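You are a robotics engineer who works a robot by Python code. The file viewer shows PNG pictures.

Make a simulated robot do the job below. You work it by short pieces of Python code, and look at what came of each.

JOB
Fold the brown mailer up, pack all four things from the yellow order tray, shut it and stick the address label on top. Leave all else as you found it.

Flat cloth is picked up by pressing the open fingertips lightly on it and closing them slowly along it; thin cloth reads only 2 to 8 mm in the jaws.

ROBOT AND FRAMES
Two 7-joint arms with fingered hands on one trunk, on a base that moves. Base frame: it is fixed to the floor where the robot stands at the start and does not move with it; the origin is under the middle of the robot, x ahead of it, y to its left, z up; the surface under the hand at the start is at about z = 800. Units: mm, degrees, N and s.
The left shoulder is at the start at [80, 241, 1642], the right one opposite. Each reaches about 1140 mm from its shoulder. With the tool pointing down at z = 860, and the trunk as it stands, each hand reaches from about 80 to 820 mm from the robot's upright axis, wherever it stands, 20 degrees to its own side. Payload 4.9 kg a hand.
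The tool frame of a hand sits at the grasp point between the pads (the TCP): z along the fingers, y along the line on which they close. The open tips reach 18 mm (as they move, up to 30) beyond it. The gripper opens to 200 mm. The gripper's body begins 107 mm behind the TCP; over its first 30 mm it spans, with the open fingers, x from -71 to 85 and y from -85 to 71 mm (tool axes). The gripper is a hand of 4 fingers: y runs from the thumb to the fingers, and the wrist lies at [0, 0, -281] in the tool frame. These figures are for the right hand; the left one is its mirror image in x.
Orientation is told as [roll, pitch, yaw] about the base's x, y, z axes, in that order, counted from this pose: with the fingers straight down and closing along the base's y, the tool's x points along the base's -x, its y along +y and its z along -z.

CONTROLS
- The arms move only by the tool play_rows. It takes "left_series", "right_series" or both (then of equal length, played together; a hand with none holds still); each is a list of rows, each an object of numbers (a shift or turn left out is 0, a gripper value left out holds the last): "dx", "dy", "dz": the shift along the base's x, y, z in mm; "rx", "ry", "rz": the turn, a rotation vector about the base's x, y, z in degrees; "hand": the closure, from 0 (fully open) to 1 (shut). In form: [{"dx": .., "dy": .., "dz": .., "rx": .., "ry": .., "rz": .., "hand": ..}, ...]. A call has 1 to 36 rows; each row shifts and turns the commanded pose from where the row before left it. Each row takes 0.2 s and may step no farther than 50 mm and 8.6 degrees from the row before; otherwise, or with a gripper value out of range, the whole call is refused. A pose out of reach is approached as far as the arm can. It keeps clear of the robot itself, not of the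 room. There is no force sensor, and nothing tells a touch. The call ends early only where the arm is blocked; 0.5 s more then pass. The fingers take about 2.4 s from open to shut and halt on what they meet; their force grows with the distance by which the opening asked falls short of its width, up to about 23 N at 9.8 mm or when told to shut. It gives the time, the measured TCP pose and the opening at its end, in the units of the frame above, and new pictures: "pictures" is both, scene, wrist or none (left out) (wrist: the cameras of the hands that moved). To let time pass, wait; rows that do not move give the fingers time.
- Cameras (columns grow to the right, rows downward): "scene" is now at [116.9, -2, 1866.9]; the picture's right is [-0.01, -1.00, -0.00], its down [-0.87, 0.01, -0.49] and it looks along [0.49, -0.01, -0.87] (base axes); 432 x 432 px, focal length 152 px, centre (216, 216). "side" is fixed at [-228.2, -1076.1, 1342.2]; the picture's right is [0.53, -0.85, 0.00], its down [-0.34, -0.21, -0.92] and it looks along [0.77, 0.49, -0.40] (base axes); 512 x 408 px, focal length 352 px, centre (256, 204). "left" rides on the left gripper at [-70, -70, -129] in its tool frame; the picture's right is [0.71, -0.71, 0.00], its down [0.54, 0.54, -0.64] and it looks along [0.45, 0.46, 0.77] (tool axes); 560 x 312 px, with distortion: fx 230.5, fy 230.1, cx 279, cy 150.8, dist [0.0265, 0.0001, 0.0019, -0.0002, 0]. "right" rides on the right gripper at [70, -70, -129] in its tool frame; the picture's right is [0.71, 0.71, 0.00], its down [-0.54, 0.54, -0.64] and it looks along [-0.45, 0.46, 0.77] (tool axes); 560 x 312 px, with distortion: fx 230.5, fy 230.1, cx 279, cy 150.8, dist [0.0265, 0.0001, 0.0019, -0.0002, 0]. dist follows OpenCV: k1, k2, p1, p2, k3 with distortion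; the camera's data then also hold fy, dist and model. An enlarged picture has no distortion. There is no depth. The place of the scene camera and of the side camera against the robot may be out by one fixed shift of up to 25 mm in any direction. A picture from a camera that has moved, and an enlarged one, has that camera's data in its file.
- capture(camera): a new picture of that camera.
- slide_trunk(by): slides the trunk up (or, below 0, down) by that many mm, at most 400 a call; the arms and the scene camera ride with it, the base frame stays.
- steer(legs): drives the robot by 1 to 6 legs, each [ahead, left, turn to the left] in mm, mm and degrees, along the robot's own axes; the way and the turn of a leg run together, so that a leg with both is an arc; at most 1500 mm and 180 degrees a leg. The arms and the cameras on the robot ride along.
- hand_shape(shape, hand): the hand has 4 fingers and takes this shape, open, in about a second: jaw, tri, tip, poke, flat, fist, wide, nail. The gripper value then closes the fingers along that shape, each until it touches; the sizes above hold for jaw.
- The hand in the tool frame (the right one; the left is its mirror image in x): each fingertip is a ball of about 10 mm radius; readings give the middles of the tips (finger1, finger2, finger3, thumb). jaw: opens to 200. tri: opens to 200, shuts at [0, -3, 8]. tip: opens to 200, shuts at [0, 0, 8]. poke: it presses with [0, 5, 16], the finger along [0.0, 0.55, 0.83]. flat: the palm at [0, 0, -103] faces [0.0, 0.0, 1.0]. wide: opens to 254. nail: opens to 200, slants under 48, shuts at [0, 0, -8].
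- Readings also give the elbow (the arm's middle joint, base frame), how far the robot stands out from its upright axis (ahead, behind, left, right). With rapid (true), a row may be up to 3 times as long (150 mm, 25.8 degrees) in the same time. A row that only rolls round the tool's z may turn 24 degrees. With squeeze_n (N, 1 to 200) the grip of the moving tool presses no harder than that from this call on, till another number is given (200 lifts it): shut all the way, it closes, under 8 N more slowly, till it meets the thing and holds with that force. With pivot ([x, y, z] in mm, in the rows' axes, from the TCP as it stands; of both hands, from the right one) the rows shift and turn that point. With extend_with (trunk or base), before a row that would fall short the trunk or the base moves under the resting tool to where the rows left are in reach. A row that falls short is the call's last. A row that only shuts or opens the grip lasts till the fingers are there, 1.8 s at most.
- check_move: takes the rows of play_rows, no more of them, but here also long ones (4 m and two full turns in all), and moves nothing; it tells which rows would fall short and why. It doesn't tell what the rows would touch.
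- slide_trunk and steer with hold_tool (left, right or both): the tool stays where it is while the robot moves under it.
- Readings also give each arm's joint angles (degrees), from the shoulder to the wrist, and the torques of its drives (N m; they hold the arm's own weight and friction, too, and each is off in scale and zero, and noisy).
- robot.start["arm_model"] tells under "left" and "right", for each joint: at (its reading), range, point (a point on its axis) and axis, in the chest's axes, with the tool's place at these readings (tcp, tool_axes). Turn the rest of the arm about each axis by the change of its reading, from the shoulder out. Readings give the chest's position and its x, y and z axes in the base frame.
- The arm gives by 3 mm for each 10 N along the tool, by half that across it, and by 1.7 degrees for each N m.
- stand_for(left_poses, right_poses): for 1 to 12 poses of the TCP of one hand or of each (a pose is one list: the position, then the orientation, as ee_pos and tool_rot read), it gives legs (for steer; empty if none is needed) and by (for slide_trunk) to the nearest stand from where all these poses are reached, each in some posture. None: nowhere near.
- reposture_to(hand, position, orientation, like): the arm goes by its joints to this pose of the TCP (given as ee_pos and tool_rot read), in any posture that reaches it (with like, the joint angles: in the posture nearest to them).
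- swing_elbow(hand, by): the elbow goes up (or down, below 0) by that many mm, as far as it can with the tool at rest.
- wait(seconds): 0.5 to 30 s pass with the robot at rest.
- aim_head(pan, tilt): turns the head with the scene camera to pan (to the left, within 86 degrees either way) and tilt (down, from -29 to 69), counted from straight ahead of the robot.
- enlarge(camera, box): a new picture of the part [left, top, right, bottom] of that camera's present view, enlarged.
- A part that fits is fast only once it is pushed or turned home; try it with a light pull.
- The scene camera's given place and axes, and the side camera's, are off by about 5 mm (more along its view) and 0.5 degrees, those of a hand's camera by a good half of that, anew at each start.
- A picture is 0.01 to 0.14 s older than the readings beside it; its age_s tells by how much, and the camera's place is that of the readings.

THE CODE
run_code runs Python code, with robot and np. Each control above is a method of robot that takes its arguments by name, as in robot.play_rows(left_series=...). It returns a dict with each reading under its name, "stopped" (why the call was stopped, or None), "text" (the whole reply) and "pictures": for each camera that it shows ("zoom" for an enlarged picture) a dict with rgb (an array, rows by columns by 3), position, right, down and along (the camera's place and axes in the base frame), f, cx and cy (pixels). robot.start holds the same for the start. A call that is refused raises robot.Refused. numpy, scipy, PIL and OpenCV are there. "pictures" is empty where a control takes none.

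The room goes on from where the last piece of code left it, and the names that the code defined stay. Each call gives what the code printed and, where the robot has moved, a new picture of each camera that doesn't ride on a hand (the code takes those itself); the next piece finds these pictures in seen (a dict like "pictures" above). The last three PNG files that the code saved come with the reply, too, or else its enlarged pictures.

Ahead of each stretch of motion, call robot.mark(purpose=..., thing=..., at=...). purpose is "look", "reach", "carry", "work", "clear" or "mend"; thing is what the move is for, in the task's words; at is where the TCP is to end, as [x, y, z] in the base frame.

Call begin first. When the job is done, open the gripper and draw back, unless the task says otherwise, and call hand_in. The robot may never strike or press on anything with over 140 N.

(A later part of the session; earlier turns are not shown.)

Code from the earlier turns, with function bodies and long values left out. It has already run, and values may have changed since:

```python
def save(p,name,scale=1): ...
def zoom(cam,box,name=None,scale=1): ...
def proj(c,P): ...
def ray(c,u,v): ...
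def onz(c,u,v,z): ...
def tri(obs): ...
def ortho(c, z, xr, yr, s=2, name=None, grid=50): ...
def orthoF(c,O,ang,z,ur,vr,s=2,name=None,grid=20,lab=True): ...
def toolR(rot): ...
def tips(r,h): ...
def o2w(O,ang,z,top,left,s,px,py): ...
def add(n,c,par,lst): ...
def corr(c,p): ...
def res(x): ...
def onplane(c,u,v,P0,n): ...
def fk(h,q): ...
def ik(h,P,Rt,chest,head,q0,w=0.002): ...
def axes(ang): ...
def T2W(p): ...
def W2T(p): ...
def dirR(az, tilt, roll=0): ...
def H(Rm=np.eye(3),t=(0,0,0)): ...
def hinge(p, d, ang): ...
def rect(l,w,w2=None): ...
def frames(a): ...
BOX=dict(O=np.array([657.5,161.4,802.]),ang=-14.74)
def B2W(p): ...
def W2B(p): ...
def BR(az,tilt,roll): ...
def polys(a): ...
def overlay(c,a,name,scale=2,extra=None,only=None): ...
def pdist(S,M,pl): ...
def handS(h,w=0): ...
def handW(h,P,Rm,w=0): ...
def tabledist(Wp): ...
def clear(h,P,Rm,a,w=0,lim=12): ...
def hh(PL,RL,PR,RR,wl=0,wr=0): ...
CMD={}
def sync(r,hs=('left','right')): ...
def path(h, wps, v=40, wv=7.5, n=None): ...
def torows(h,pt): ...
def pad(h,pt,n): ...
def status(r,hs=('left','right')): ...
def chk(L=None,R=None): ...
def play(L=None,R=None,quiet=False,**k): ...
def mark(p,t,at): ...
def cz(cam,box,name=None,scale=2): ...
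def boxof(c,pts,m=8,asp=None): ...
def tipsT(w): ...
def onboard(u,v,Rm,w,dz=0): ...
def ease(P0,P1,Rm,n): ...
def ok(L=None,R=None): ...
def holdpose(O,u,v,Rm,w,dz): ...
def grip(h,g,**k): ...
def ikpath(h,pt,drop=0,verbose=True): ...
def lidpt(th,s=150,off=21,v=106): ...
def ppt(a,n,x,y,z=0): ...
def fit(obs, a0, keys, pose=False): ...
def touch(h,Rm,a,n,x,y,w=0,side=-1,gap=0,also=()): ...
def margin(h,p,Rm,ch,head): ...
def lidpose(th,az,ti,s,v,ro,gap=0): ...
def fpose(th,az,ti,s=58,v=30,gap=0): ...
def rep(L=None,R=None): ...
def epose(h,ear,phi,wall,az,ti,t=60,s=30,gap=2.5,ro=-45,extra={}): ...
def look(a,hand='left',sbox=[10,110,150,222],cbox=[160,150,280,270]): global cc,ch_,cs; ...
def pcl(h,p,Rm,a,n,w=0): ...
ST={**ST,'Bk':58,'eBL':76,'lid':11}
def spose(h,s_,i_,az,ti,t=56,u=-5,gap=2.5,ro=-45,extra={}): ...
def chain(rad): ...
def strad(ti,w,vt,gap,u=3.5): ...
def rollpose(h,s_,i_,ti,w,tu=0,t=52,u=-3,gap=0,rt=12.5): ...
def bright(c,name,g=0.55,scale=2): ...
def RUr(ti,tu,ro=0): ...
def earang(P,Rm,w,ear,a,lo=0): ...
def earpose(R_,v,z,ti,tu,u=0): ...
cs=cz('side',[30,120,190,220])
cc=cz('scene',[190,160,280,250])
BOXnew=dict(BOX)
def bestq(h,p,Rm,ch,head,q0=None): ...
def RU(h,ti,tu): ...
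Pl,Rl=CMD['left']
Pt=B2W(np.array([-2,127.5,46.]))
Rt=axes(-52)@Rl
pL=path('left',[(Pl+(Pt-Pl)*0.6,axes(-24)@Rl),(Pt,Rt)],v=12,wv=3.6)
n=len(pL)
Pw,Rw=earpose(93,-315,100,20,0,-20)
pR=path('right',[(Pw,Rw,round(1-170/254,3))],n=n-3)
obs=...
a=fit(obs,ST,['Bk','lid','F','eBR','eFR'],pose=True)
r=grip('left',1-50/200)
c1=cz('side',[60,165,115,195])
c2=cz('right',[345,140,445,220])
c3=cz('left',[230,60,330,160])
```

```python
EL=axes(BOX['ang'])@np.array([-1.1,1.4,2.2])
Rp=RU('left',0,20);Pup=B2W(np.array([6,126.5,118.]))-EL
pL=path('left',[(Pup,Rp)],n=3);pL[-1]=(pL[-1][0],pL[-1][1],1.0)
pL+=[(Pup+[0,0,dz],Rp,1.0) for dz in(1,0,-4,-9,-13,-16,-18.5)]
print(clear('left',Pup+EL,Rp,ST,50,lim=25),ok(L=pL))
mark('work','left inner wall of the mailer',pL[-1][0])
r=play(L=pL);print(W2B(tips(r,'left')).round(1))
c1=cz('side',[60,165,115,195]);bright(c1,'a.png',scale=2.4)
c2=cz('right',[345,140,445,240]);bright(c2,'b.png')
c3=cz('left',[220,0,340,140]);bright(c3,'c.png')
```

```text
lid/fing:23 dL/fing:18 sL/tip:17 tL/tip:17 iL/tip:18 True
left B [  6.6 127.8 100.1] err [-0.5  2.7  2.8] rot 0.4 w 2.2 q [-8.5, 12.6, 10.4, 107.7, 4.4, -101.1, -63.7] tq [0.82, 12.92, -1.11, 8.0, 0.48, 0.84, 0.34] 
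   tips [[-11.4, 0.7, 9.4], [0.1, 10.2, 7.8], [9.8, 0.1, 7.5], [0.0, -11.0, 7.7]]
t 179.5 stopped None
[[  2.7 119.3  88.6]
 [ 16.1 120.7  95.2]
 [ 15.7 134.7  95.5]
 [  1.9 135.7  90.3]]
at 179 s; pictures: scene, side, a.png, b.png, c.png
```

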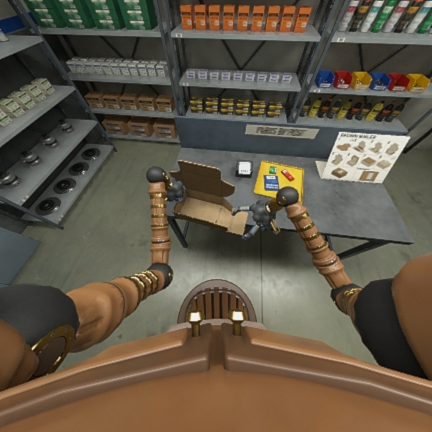

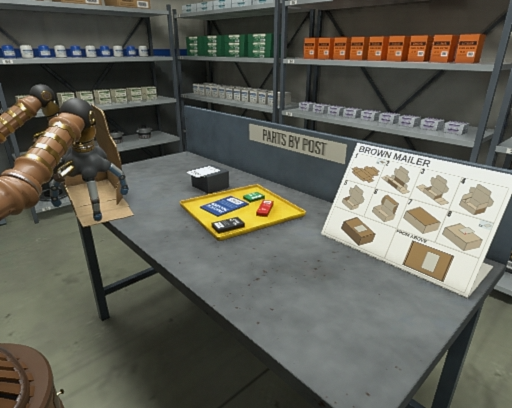

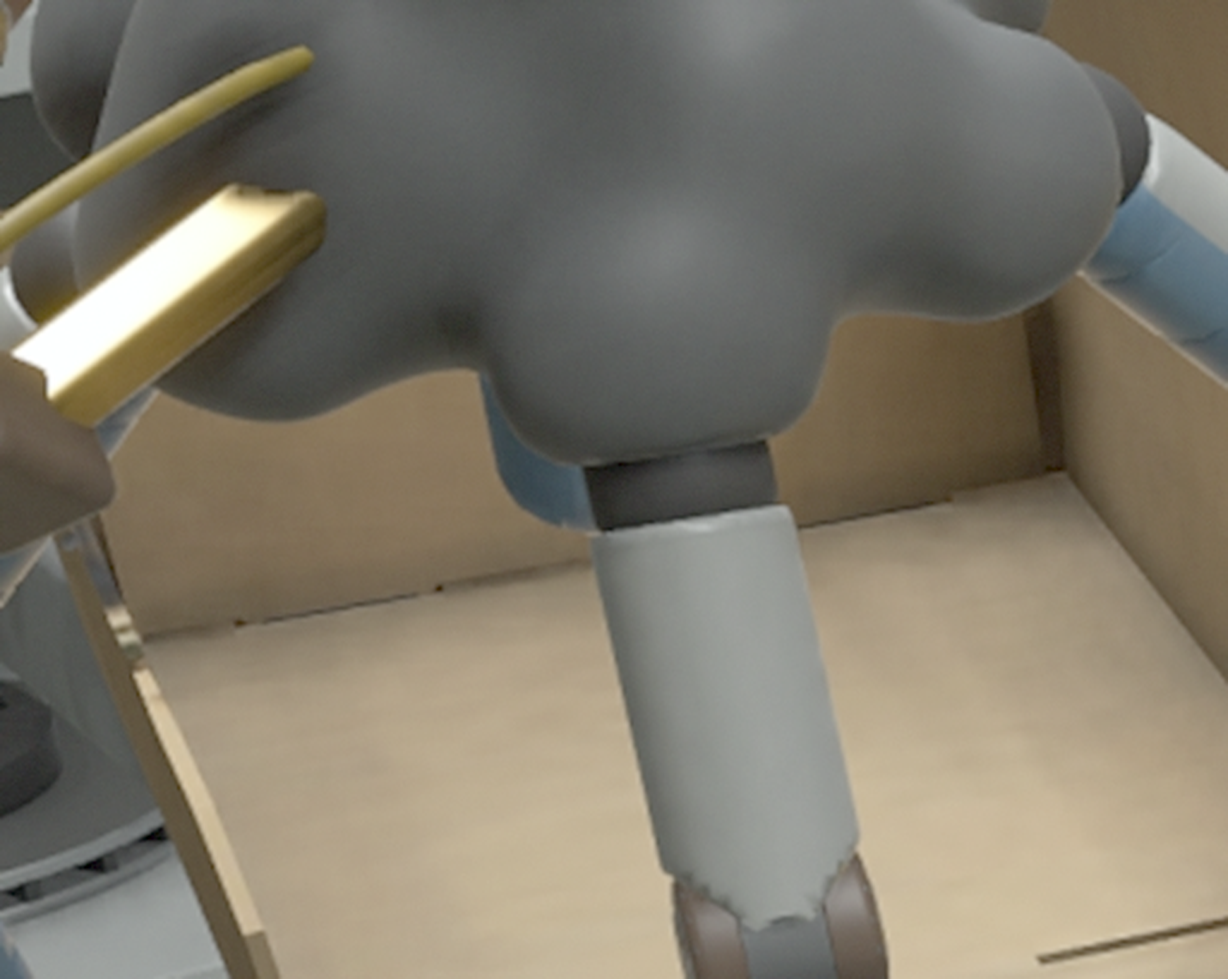

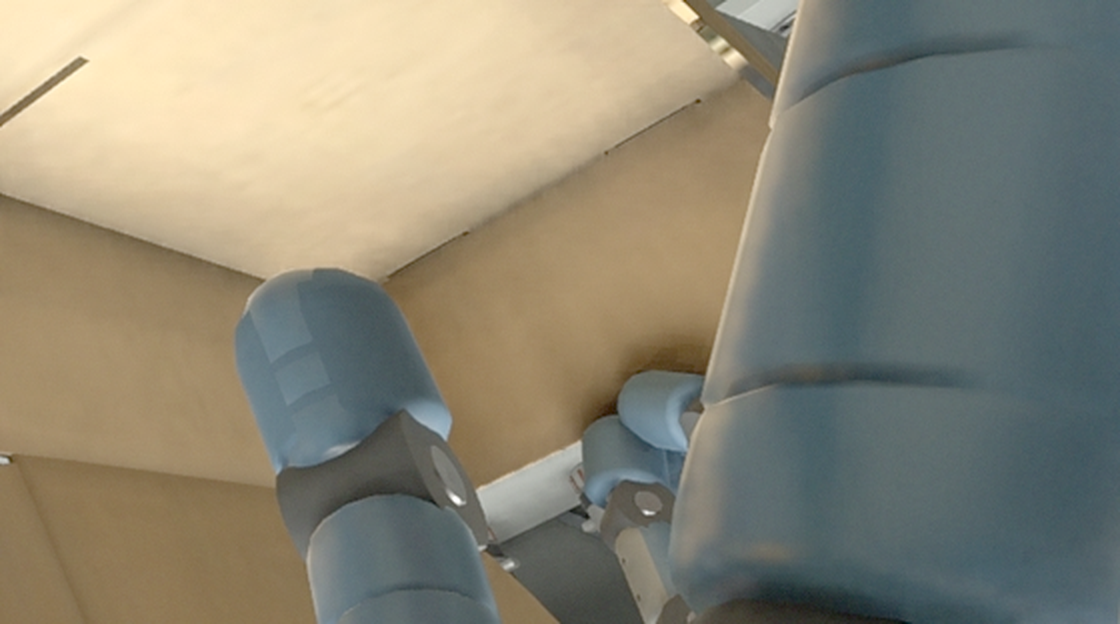

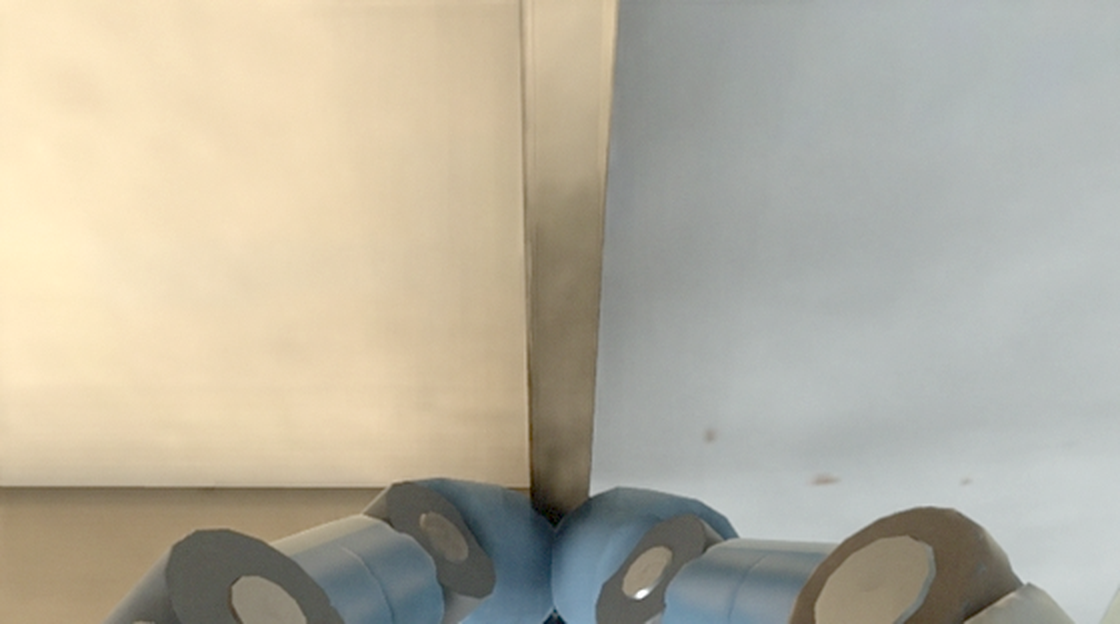

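```python
P,Rm=CMD['left'];pL=[(P+[0,0,-2],Rm,None),(P+[0,0,-3.5],Rm,None)]
mark('work','left inner wall of the mailer',pL[-1][0])
r=play(L=pL);print(W2B(tips(r,'left')).round(1))
c1=cz('side',[60,165,115,195]);bright(c1,'a.png',scale=2.4)
c2=cz('right',[345,140,445,220]);bright(c2,'b.png')
```

```text
left B [  7.1 127.9  99.8] err [0.  2.8 6. ] rot 0.4 w 2.7 q [-8.5, 12.5, 10.4, 107.6, 4.5, -100.8, -63.8] tq [0.85, 9.23, -1.27, 5.83, 0.51, 0.25, 0.37] 
   tips [[-11.9, 2.4, 9.2], [-1.3, 9.5, 7.2], [9.0, -0.1, 8.0], [0.1, -11.0, 7.4]]
t 180.1 stopped None
[[  3.9 117.9  88.8]
 [ 15.  120.3  95. ]
 [ 15.8 134.4  94.5]
 [  2.4 135.9  90.3]]
at 180 s; pictures: scene, side, a.png, b.png
```

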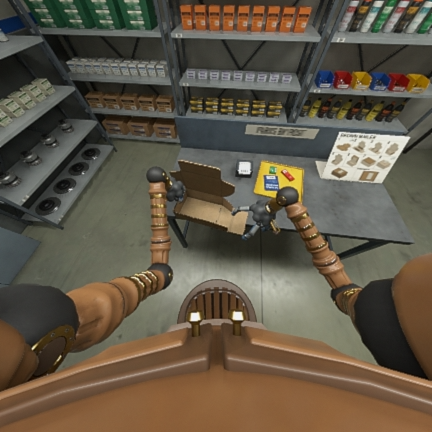

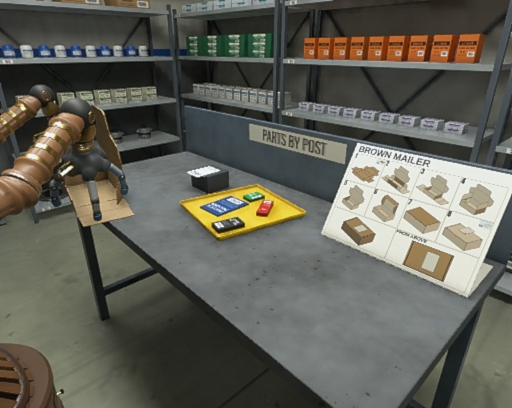

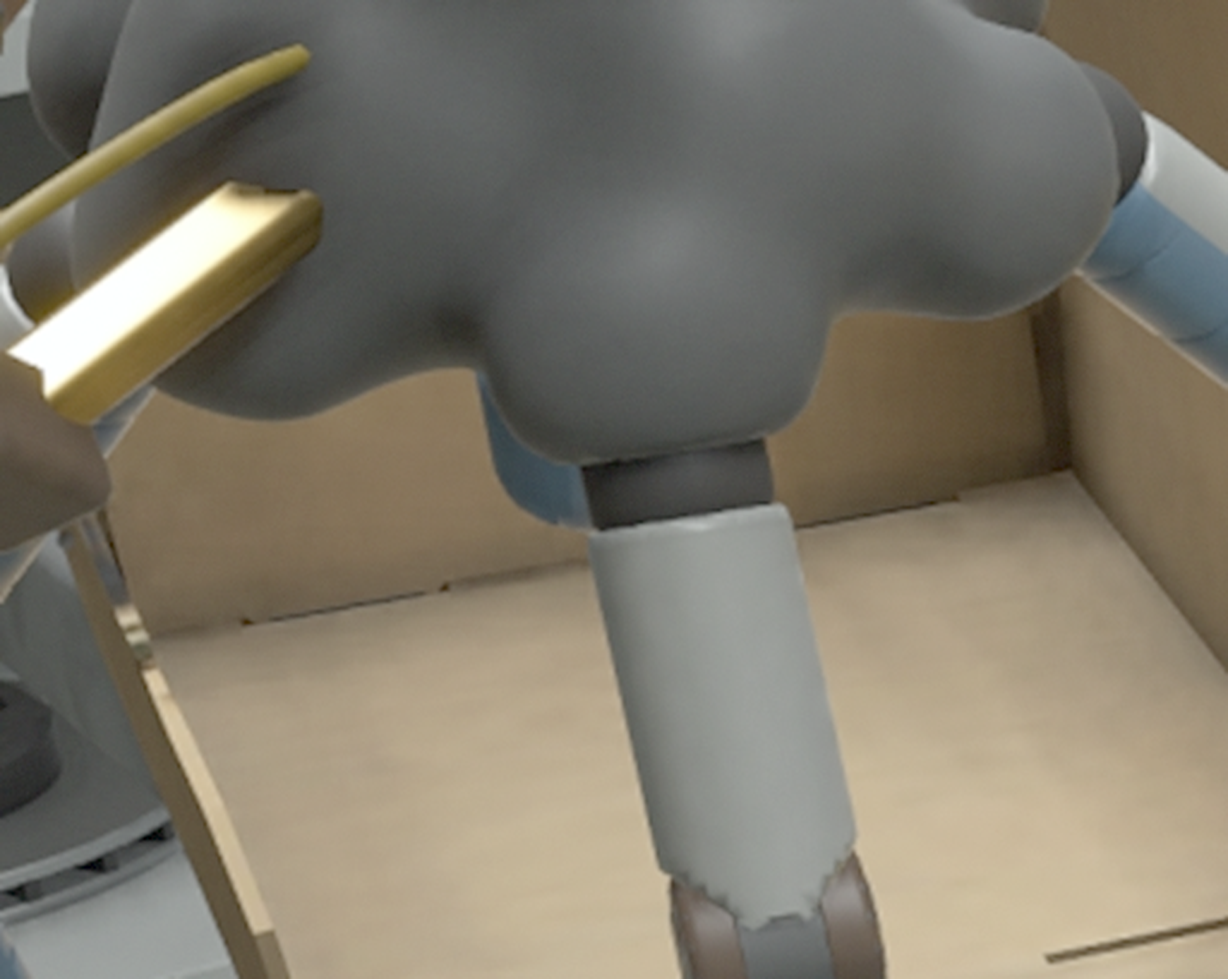

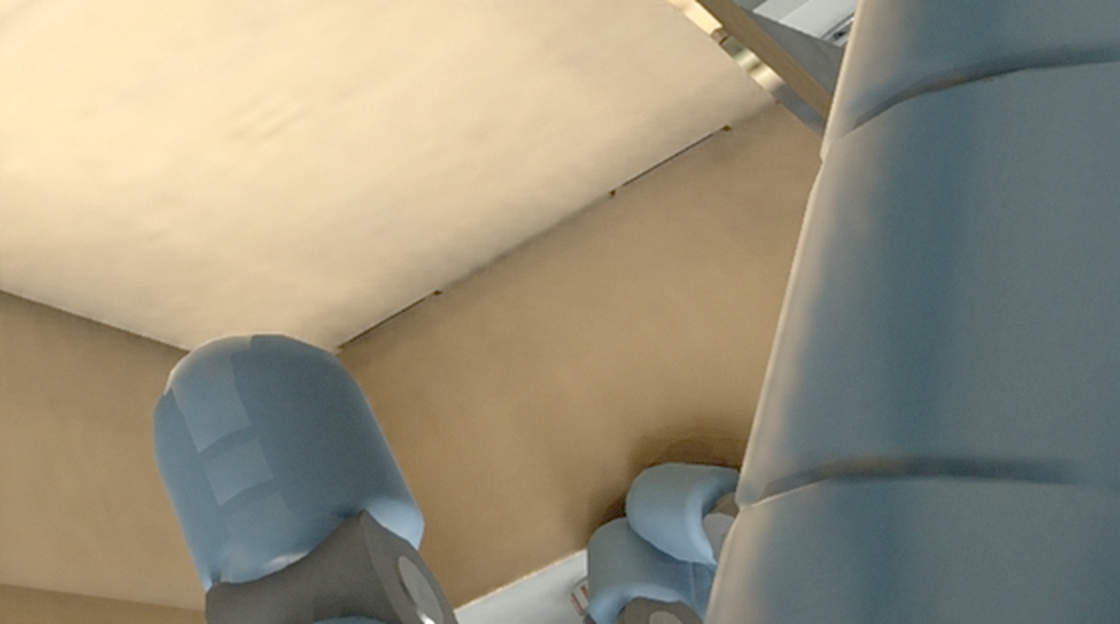

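```python
BOX['O']=BOX['O']+axes(BOX['ang'])@np.array([1.5,0,0])
def holdB(u,v,Rm,w,dz):
    t=tipsT(w)@Rm.T;lo=t[t[:,2]<t[:,2].min()+2].mean(0)
    return B2W(np.array([u,v,12+dz]))-lo
RH=BR(-90,22,-135);wH=104
PH=holdB(-2,56,RH,wH,0);print(W2B(PH).round(),clear('left',PH,RH,ST,wH,lim=25))
for R_,v,z,ti,u in[(48,-88,60,20,0),(60,-78,63,18,0)]:
    P,Rm=earpose(R_,v,z,ti,0,u);print(round(hh(PH,RH,P,Rm,wH,2*R_-20)))
P,Rm=CMD['left'];b=W2B(P);hv=round(1-wH/200,3)
pL=path('left',[(B2W(b+[-1,-2,20]),Rm,None,12),(B2W(np.array([-6,75,122.])),RU('left',10,11),hv,25),(B2W(W2B(PH)+[-2,4,62])-EL,RH,hv,22),(PH+[0,0,14]-EL,RH,hv,18),(PH+[0,0,-5.5]-EL,RH,hv,7)])
k0=[i for i,p in enumerate(pL) if p[2] is not None][0]
for i,(p,Rm,hd) in enumerate(pL): print(W2B(p).round(),clear('left',p+EL,Rm,ST,float(np.clip((i-k0)*16.6,0,wH)),lim=15))
print(ok(L=pL));ikpath('left',pL[-3:])
```

```text
[-2. 18. 36.] base/tip:2 base/fing:21 F/fing:9 Bk/fing:14 lid/fing:11 lid/palm:11 eBL/fing:16 eFL/fing:16 sL/fing:19 tL/fing:12 iL/fing:11 table/0:5
24
6
[  5. 124. 108.] sL/tip:7 tL/tip:7 iL/tip:7
[  4. 120. 116.] sL/tip:15 tL/tip:15
[ -3.  95. 121.] 
[ -6.  69. 122.] 
[ -5.  44. 114.] 
[ -4.  25. 102.] lid/fing:14 lid/palm:8 tuck/palm:11
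[-2. 20. 88.] lid/fing:9 lid/palm:5
[-1. 18. 67.] F/fing:14 lid/fing:8 lid/palm:7 tL/fing:14 iL/fing:14
[-1. 17. 50.] F/fing:10 Bk/fing:15 lid/fing:9 lid/palm:8 tL/fing:11 iL/fing:11
[-1. 17. 40.] base/tip:8 F/fing:10 Bk/fing:14 lid/fing:10 lid/palm:10 tL/fing:12 iL/fing:11 table/0:11
[-1. 17. 32.] base/tip:0 F/fing:9 Bk/fing:14 lid/fing:11 lid/palm:11 tL/fing:12 iL/fing:11 table/0:3
[-1. 17. 28.] base/tip:-4 F/fing:9 Bk/fing:13 lid/fing:12 lid/palm:11 tL/fing:12 iL/fing:11 table/0:-0
True
[-1. 17. 40.] [  -6.   20.    4.   86.   21. -112.  -54.] 0.0
[-1. 17. 32.] [  -6.   20.    4.   86.   21. -111.  -55.] 0.0
[-1. 17. 28.] [  -6.   20.    4.   85.   21. -111.  -55.] 0.0
at 180 s; pictures: scene, side
```

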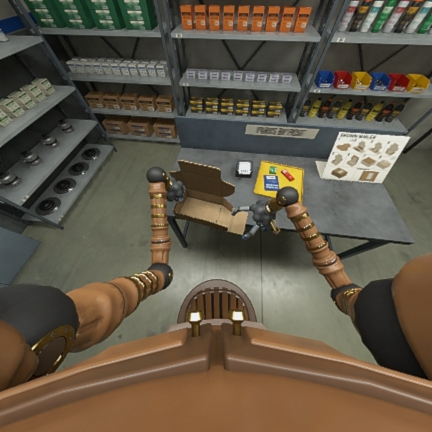

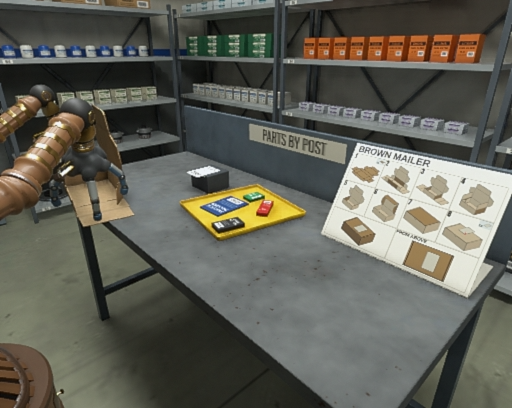

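```python
PH=holdB(-4,60,RH,wH,0)
P,Rm=CMD['left'];b=W2B(P)
pL=path('left',[(B2W(b+[-1,-2,20]),Rm,None,12),(B2W(np.array([-8,75,122.])),RU('left',10,11),hv,25),(B2W(W2B(PH)+[-2,4,62])-EL,RH,hv,22),(PH+[0,0,14]-EL,RH,hv,18),(PH+[0,0,-6]-EL,RH,hv,7)])
ER=axes(BOX['ang'])@np.array([-2.2,-0.1,0.5])
P0,R0=earpose(95,-240,56,19,0,-10);P1,R1=earpose(95,-176,50,19,0,-10)
pR=path('right',[(P0-ER,R0,round(1-170/254,3)),(P1-ER,R1)],n=9)
for p,Rm,hd in pR[3:]: print(W2B(p).round(),clear('right',p+ER,Rm,ST,170,lim=15))
for R_,v,z,ti,tu,u in[(65,-173,49,21,1,-7),(40,-165,49,23,3,-6),(32,-140,50,24,4,-8),(31,-121,54,25,4,-8),(37,-102,58,26,3,-6),(48,-88,61,27,1,-2),(58,-80,63,28,0,0)]:
    P,Rm=earpose(R_,v,z,ti,tu,u);w=2*R_-20;Q=handW('right',P,Rm,w);S=Q;Q=W2B(S[:,:3])
    print(R_,v,z,'ears',earang(P,Rm,w,'eFR',ST),earang(P,Rm,w,'eBR',ST),{n:round(float((pdist(Q,*frames(ST)[n])-S[:,3]).min())) for n in('F','Bk','lid','dR','base')},round(hh(PH,RH,P,Rm,wH,w)))
print(ok(L=pL,R=pR))
mark('reach','right ears of the mailer',P1)
r=play(L=pL,R=pR);print(W2B(tips(r,'left')).round(1),W2B(tips(r,'right')).round(1),r['left_elbow'],r['right_elbow'])
look(ST,'right',[0,110,180,254],[150,160,270,280])
```

```text
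[ -12. -262.   69.] 
[  -9. -247.   64.] 
[  -6. -231.   61.] eFR/tip:12
[  -5. -215.   59.] eFR/tip:2 eFR/fing:10 iR/tip:11 table/0:15
[  -6. -197.   58.] eFR/tip:2 eFR/fing:4 iR/tip:10 table/0:13
[  -8. -179.   57.] dR/fing:8 eBR/tip:7 eBR/fing:10 eFR/tip:4 eFR/fing:4 iR/tip:9 table/0:12
65 -173 49 ears 109.0 48.0 {'F': 37, 'Bk': 43, 'lid': 54, 'dR': 9, 'base': 53} 82
40 -165 49 ears 100.0 68.0 {'F': 41, 'Bk': 49, 'lid': 55, 'dR': 12, 'base': 48} 90
32 -140 50 ears 113.0 91.0 {'F': 20, 'Bk': 36, 'lid': 35, 'dR': 12, 'base': 39} 72
31 -121 54 ears 121.0 107.0 {'F': 7, 'Bk': 28, 'lid': 21, 'dR': 12, 'base': 35} 59
37 -102 58 ears 145.0 126.0 {'F': 6, 'Bk': 23, 'lid': 6, 'dR': 5, 'base': 32} 47
48 -88 61 ears 157.0 149.0 {'F': 8, 'Bk': 15, 'lid': -8, 'dR': -6, 'base': 29} 35
58 -80 63 ears 165.0 165.0 {'F': 7, 'Bk': 8, 'lid': -13, 'dR': -7, 'base': 26} 23
True
left B [-2.7 23.  35. ] err [0.2 2.  7.4] rot 1.6 w 102.3 q [15.8, 21.5, -24.9, 87.1, 30.6, -108.5, -46.3] tq [3.21, 10.07, 3.31, 4.54, -1.95, 0.73, 0.12] 
   tips [[-62.3, -0.3, 8.1], [-0.4, 60.8, 9.3], [58.8, 0.8, 7.8], [-0.4, -61.3, 7.9]]
right B [  -9.  -176.7   57.6] err [-1.2  1.8  0.5] rot 0.3 w 170.7 q [58.1, 28.6, -88.6, 109.7, 39.8, -91.6, -29.5] tq [-0.7, 13.47, 5.11, 11.87, 0.77, 0.54, -0.1] 
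   tips [[94.7, 1.3, 9.2], [0.1, 94.9, 7.9], [-95.4, -0.3, 8.0], [0.2, -94.7, 10.0]]
t 184.6 stopped None
[[-46.5 -21.3  43. ]
 [ 40.4 -20.5  41.1]
 [ 39.1  59.   13.1]
 [-46.7  60.2  12.8]] [[-103.7 -172.5   49.6]
 [  -9.1  -84.3   80.7]
 [  86.4 -174.3   49.6]
 [  -9.3 -263.1   17.6]] [197.8, 396.5, 1023.8] [76.1, -274.2, 1033.9]
at 185 s; pictures: scene, side, a.png, b.png, c.png
```

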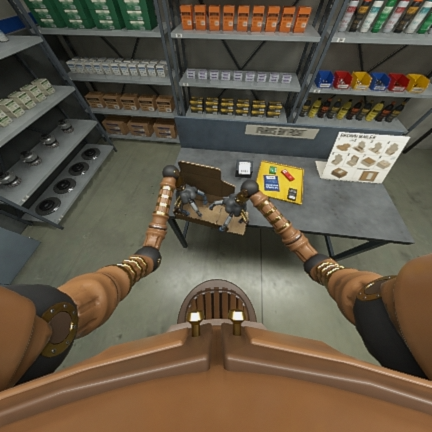

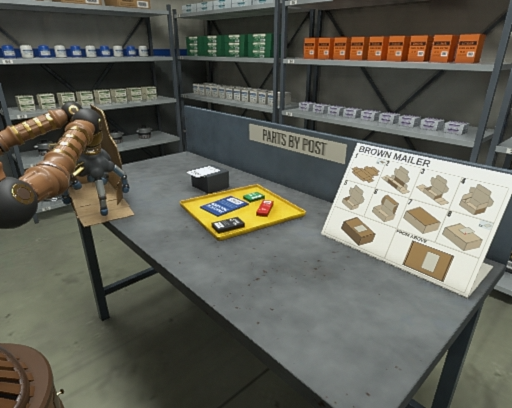

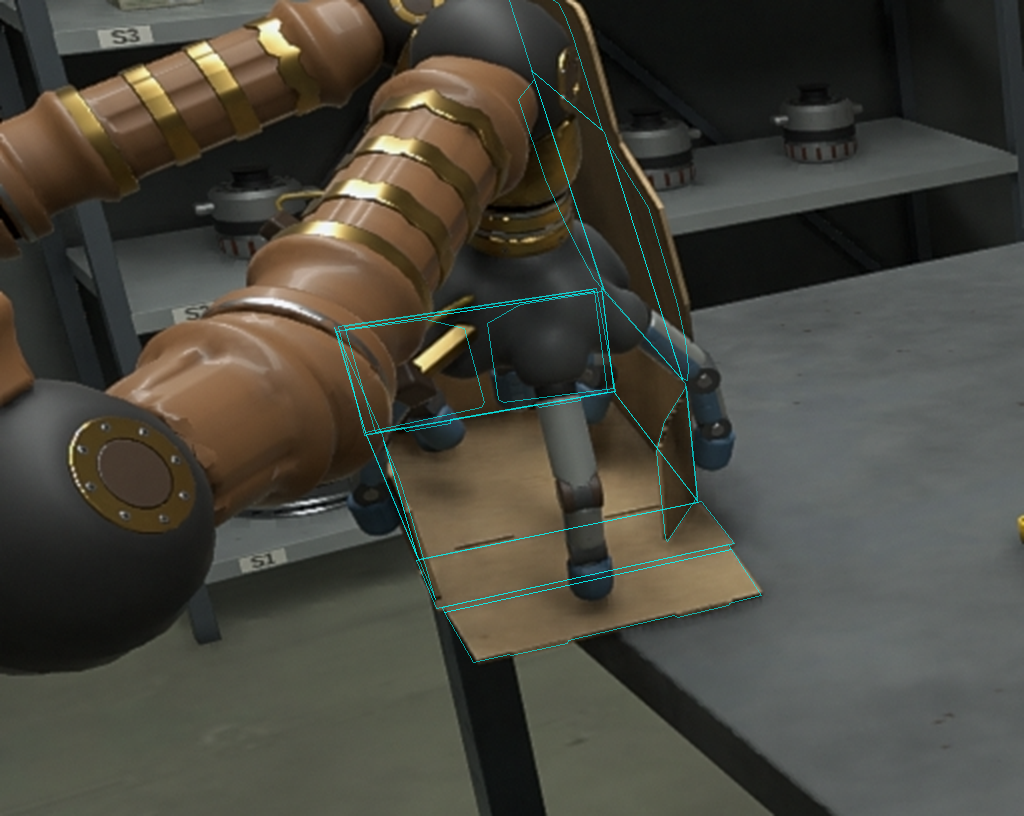

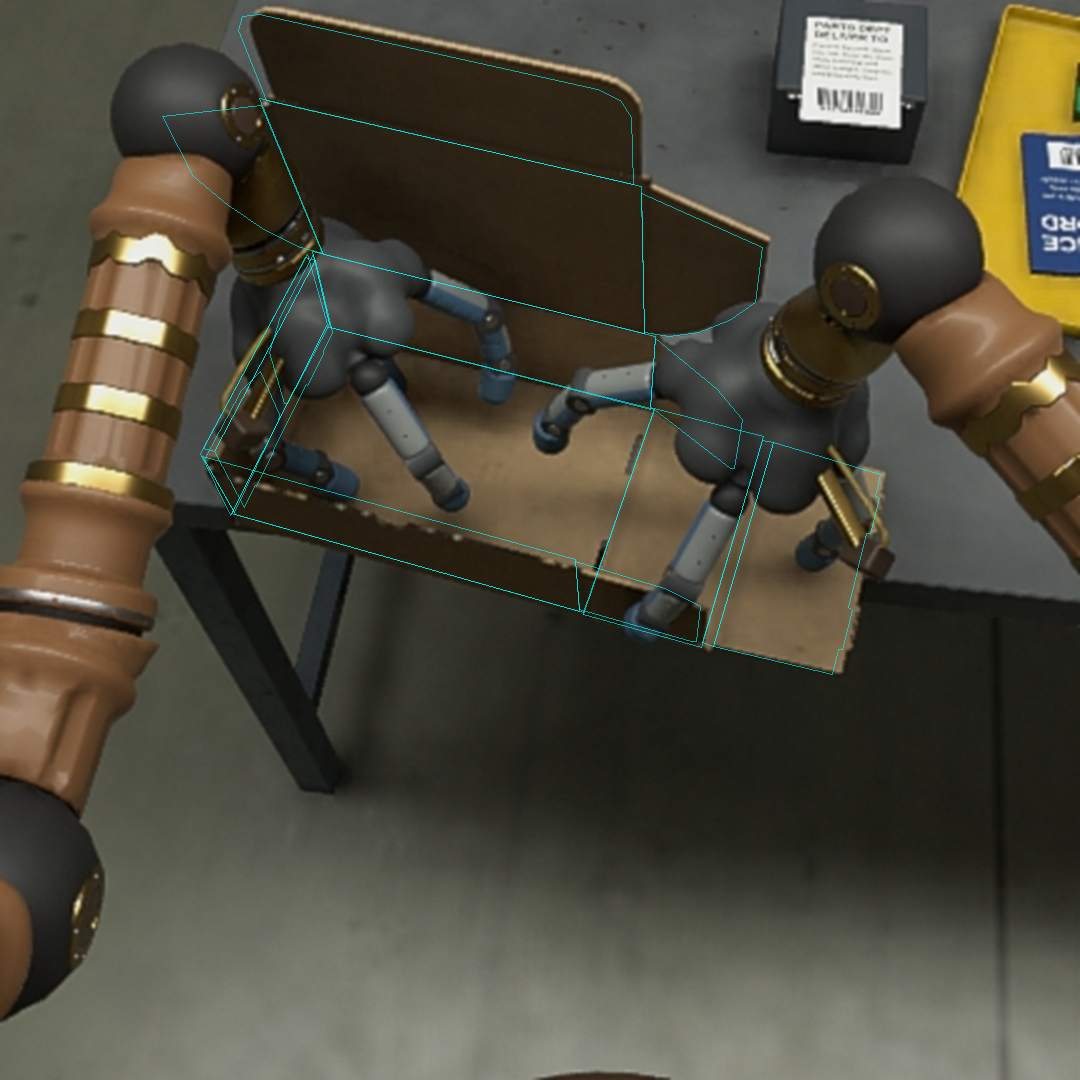

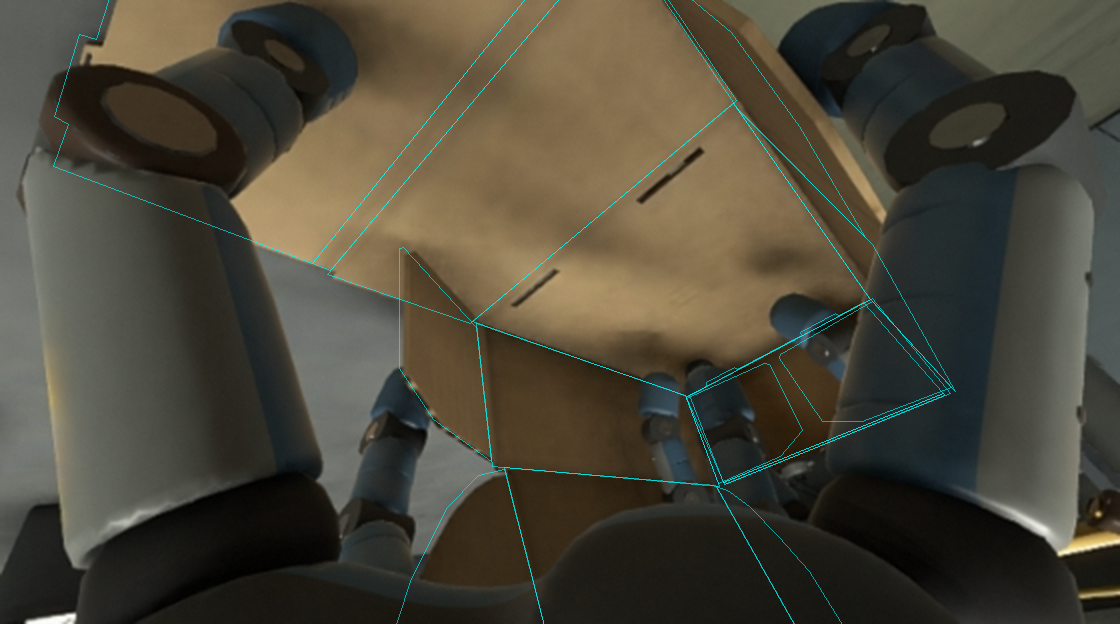

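```python
ST.update(lid=9)
def ears2(P,Rm,w,ear):
    S=handW('right',P,Rm,w);Q=W2B(S[:,:3]);phs=np.arange(0,179,1.)
    d=np.array([(pdist(Q,*frames({**ST,ear:ph})[ear])-S[:,3]).min() for ph in phs])
    hit=np.where(d<0)[0];runs=np.split(hit,np.where(np.diff(hit)>1)[0]+1)
    return [(int(phs[x[0]]),int(phs[x[-1]])) for x in runs if len(x)]
EK=[(68,-172,49,21,1,-8),(46,-165,50,23,2,-6),(44,-141,54,25,3,-5),(44,-120,58,26,2,-4),(46,-101,61,27,1,-2),(52,-88,62,28,0,0),(60,-80,63,28,0,0)]
for R_,v,z,ti,tu,u in EK:
    P,Rm=earpose(R_,v,z,ti,tu,u);w=2*R_-20;S=handW('right',P,Rm,w);Q=W2B(S[:,:3])
    print(R_,v,z,'F',ears2(P,Rm,w,'eFR'),'B',ears2(P,Rm,w,'eBR'),{n:round(float((pdist(Q,*frames(ST)[n])-S[:,3]).min())) for n in('F','Bk','lid','dR','base')},round(hh(*CMD['left'],P,Rm,wH,w)))
ER=axes(BOX['ang'])@np.array([-1.2,1.8,0.5])
wp=[earpose(*k) for k in EK[:2]]
N=12;pR=path('right',[(p-ER,Rm) for p,Rm in wp],n=N)
pR=[(p[0],p[1],round(1-w/254,3)) for p,w in zip(pR,np.linspace(170,72,N+1)[1:])]
mark('work','right ears of the mailer',pR[-1][0])
r=play(R=pR);print(W2B(tips(r,'right')).round(1))
ST.update(eFR=60,eBR=65)
look(ST,'right',[0,110,180,254],[150,160,270,280])
```

```text
68 -172 49 F [(0, 30), (97, 110)] B [(8, 46)] {'F': 34, 'Bk': 41, 'lid': 52, 'dR': 9, 'base': 53} 78
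46 -165 50 F [(4, 57), (86, 101)] B [(22, 63)] {'F': 39, 'Bk': 47, 'lid': 53, 'dR': 10, 'base': 49} 89
44 -141 54 F [(11, 87), (103, 113)] B [(39, 88)] {'F': 20, 'Bk': 30, 'lid': 33, 'dR': 0, 'base': 43} 73
44 -120 58 F [(42, 116)] B [(65, 112)] {'F': 8, 'Bk': 19, 'lid': 14, 'dR': -2, 'base': 38} 58
46 -101 61 F [(65, 87), (96, 141)] B [(74, 85), (96, 133)] {'F': 9, 'Bk': 15, 'lid': -3, 'dR': -6, 'base': 32} 45
52 -88 62 F [(69, 92), (118, 154)] B [(69, 92), (118, 153)] {'F': 9, 'Bk': 10, 'lid': -12, 'dR': -10, 'base': 28} 31
60 -80 63 F [(68, 93), (134, 165)] B [(69, 93), (134, 164)] {'F': 6, 'Bk': 6, 'lid': -13, 'dR': -7, 'base': 25} 20
right B [  -4.5 -169.4   56.9] err [0.6 0.6 0. ] rot 0.3 w 101.5 q [61.7, 26.7, -90.7, 110.6, 38.7, -87.7, -32.0] tq [-0.77, 10.98, 4.63, 12.68, 0.77, 0.74, -0.15] 
   tips [[93.9, -0.1, 8.1], [-0.2, 44.7, 6.7], [-79.3, 0.1, 8.0], [0.0, -46.5, 7.0]]
t 187.5 stopped None
[[ -98.  -166.4   46.1]
 [  -4.7 -125.5   68. ]
 [  75.  -166.1   52.3]
 [  -3.6 -209.6   32.5]]
at 189 s; pictures: scene, side, a.png, b.png, c.png
```

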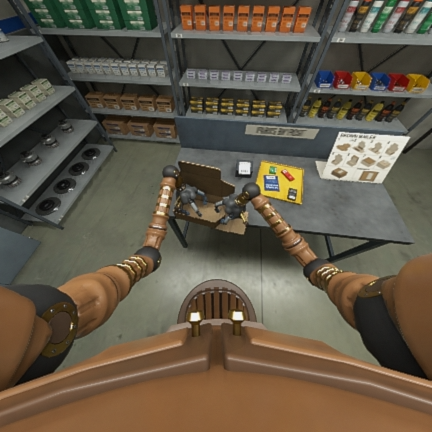

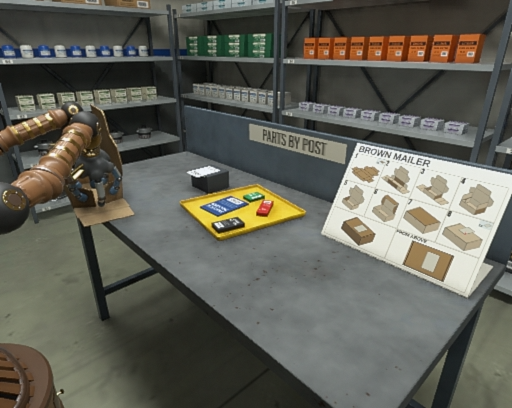

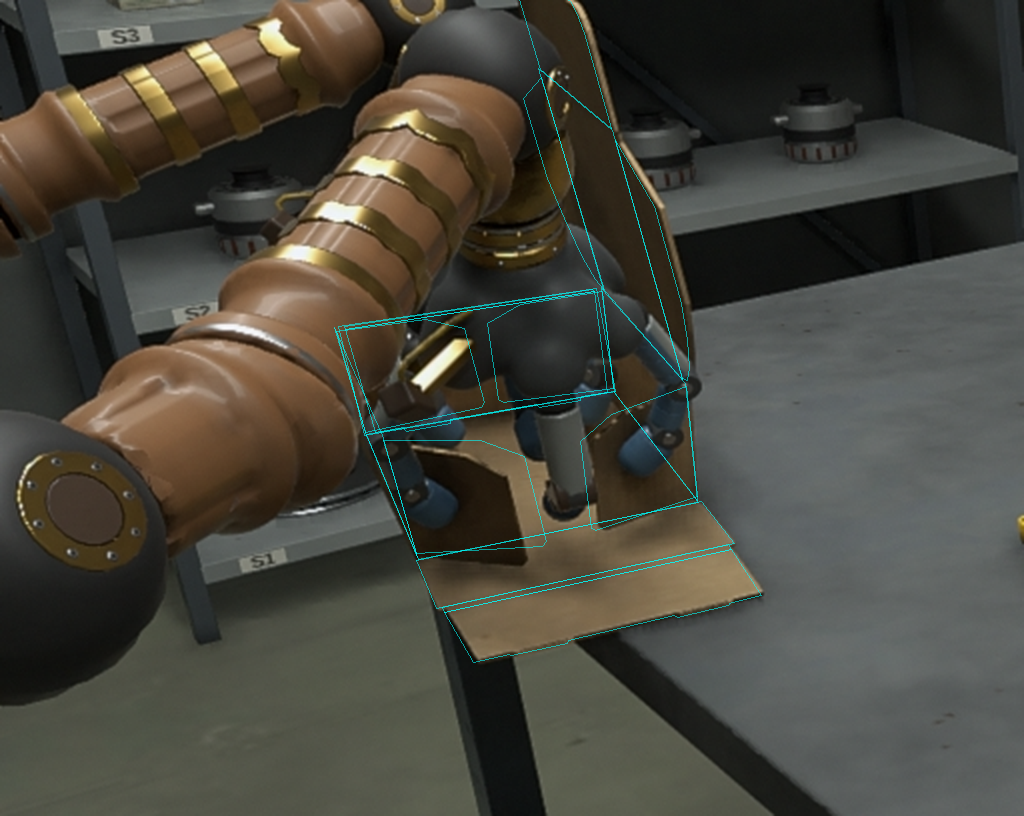

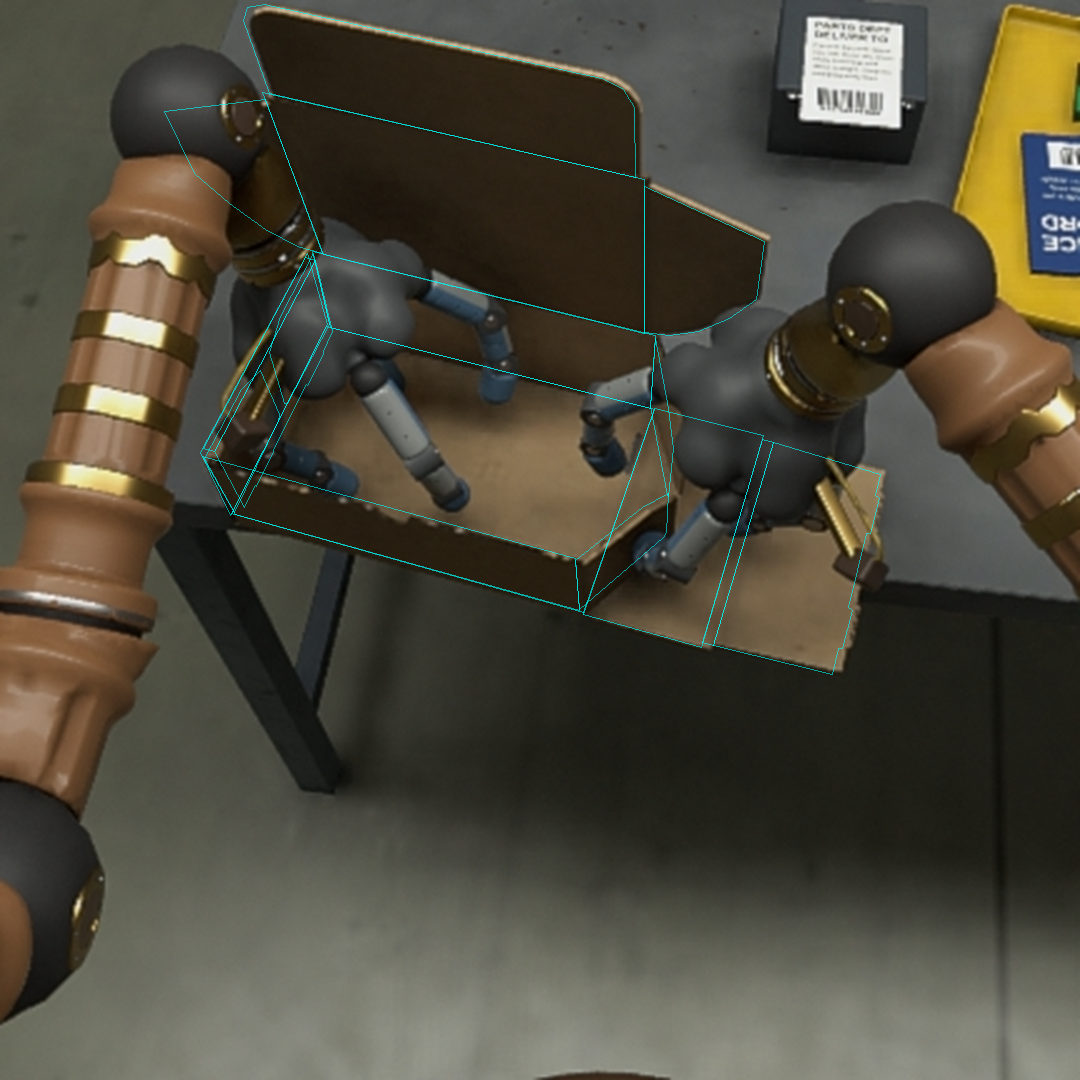

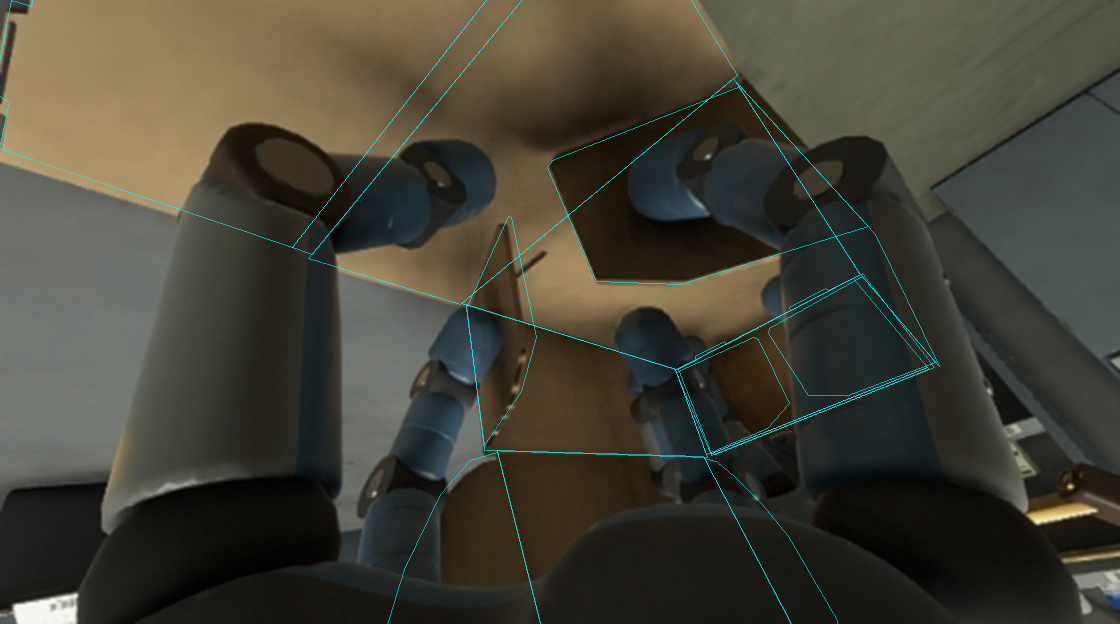

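```python
EK2=[(46,-141,56,25,4,-7),(46,-120,60,26,3,-5),(47,-101,62,27,1,-2),(54,-88,63,28,0,0),(63,-80,63,28,0,0)]
wp=[earpose(*k) for k in EK2]
pR=path('right',[(p-ER,Rm) for p,Rm in wp],v=9)
vv=[W2B(p[0]+ER+p[1][:,2]*8)[1] for p in pR];ws=np.interp(vv,[-112,-101,-88,-80],[72,80,96,106])
pR=[(p[0],p[1],None if w<75 else round(1-w/254,3)) for p,w in zip(pR,ws)]
print([round(w) for w in ws],ok(R=pR))
mark('work','right ears of the mailer',pR[-1][0])
r=play(R=pR);print(W2B(tips(r,'right')).round(1))
ST.update(eFR=166,eBR=166)
look(ST,'right',[0,110,180,254],[150,160,270,280])
```

```text
[72, 72, 72, 72, 72, 72, 77, 85, 95, 106] True
right B [ -0.2 -86.   69.6] err [-1.4 -0.4  0. ] rot 0.4 w 104.8 q [45.6, 28.3, -80.2, 103.9, 42.8, -82.3, -27.9] tq [-3.06, 14.09, 4.3, 12.83, 1.24, 1.98, -0.32] 
   tips [[58.7, 0.5, 7.7], [-0.3, 62.0, 7.6], [-61.2, -0.1, 7.4], [0.0, -63.1, 7.5]]
t 191.1 stopped None
[[ -58.9  -81.9   63.4]
 [   0.2  -27.7   92. ]
 [  61.   -82.5   62.6]
 [  -0.4 -138.2   33.4]]
at 191 s; pictures: scene, side, a.png, b.png, c.png
```

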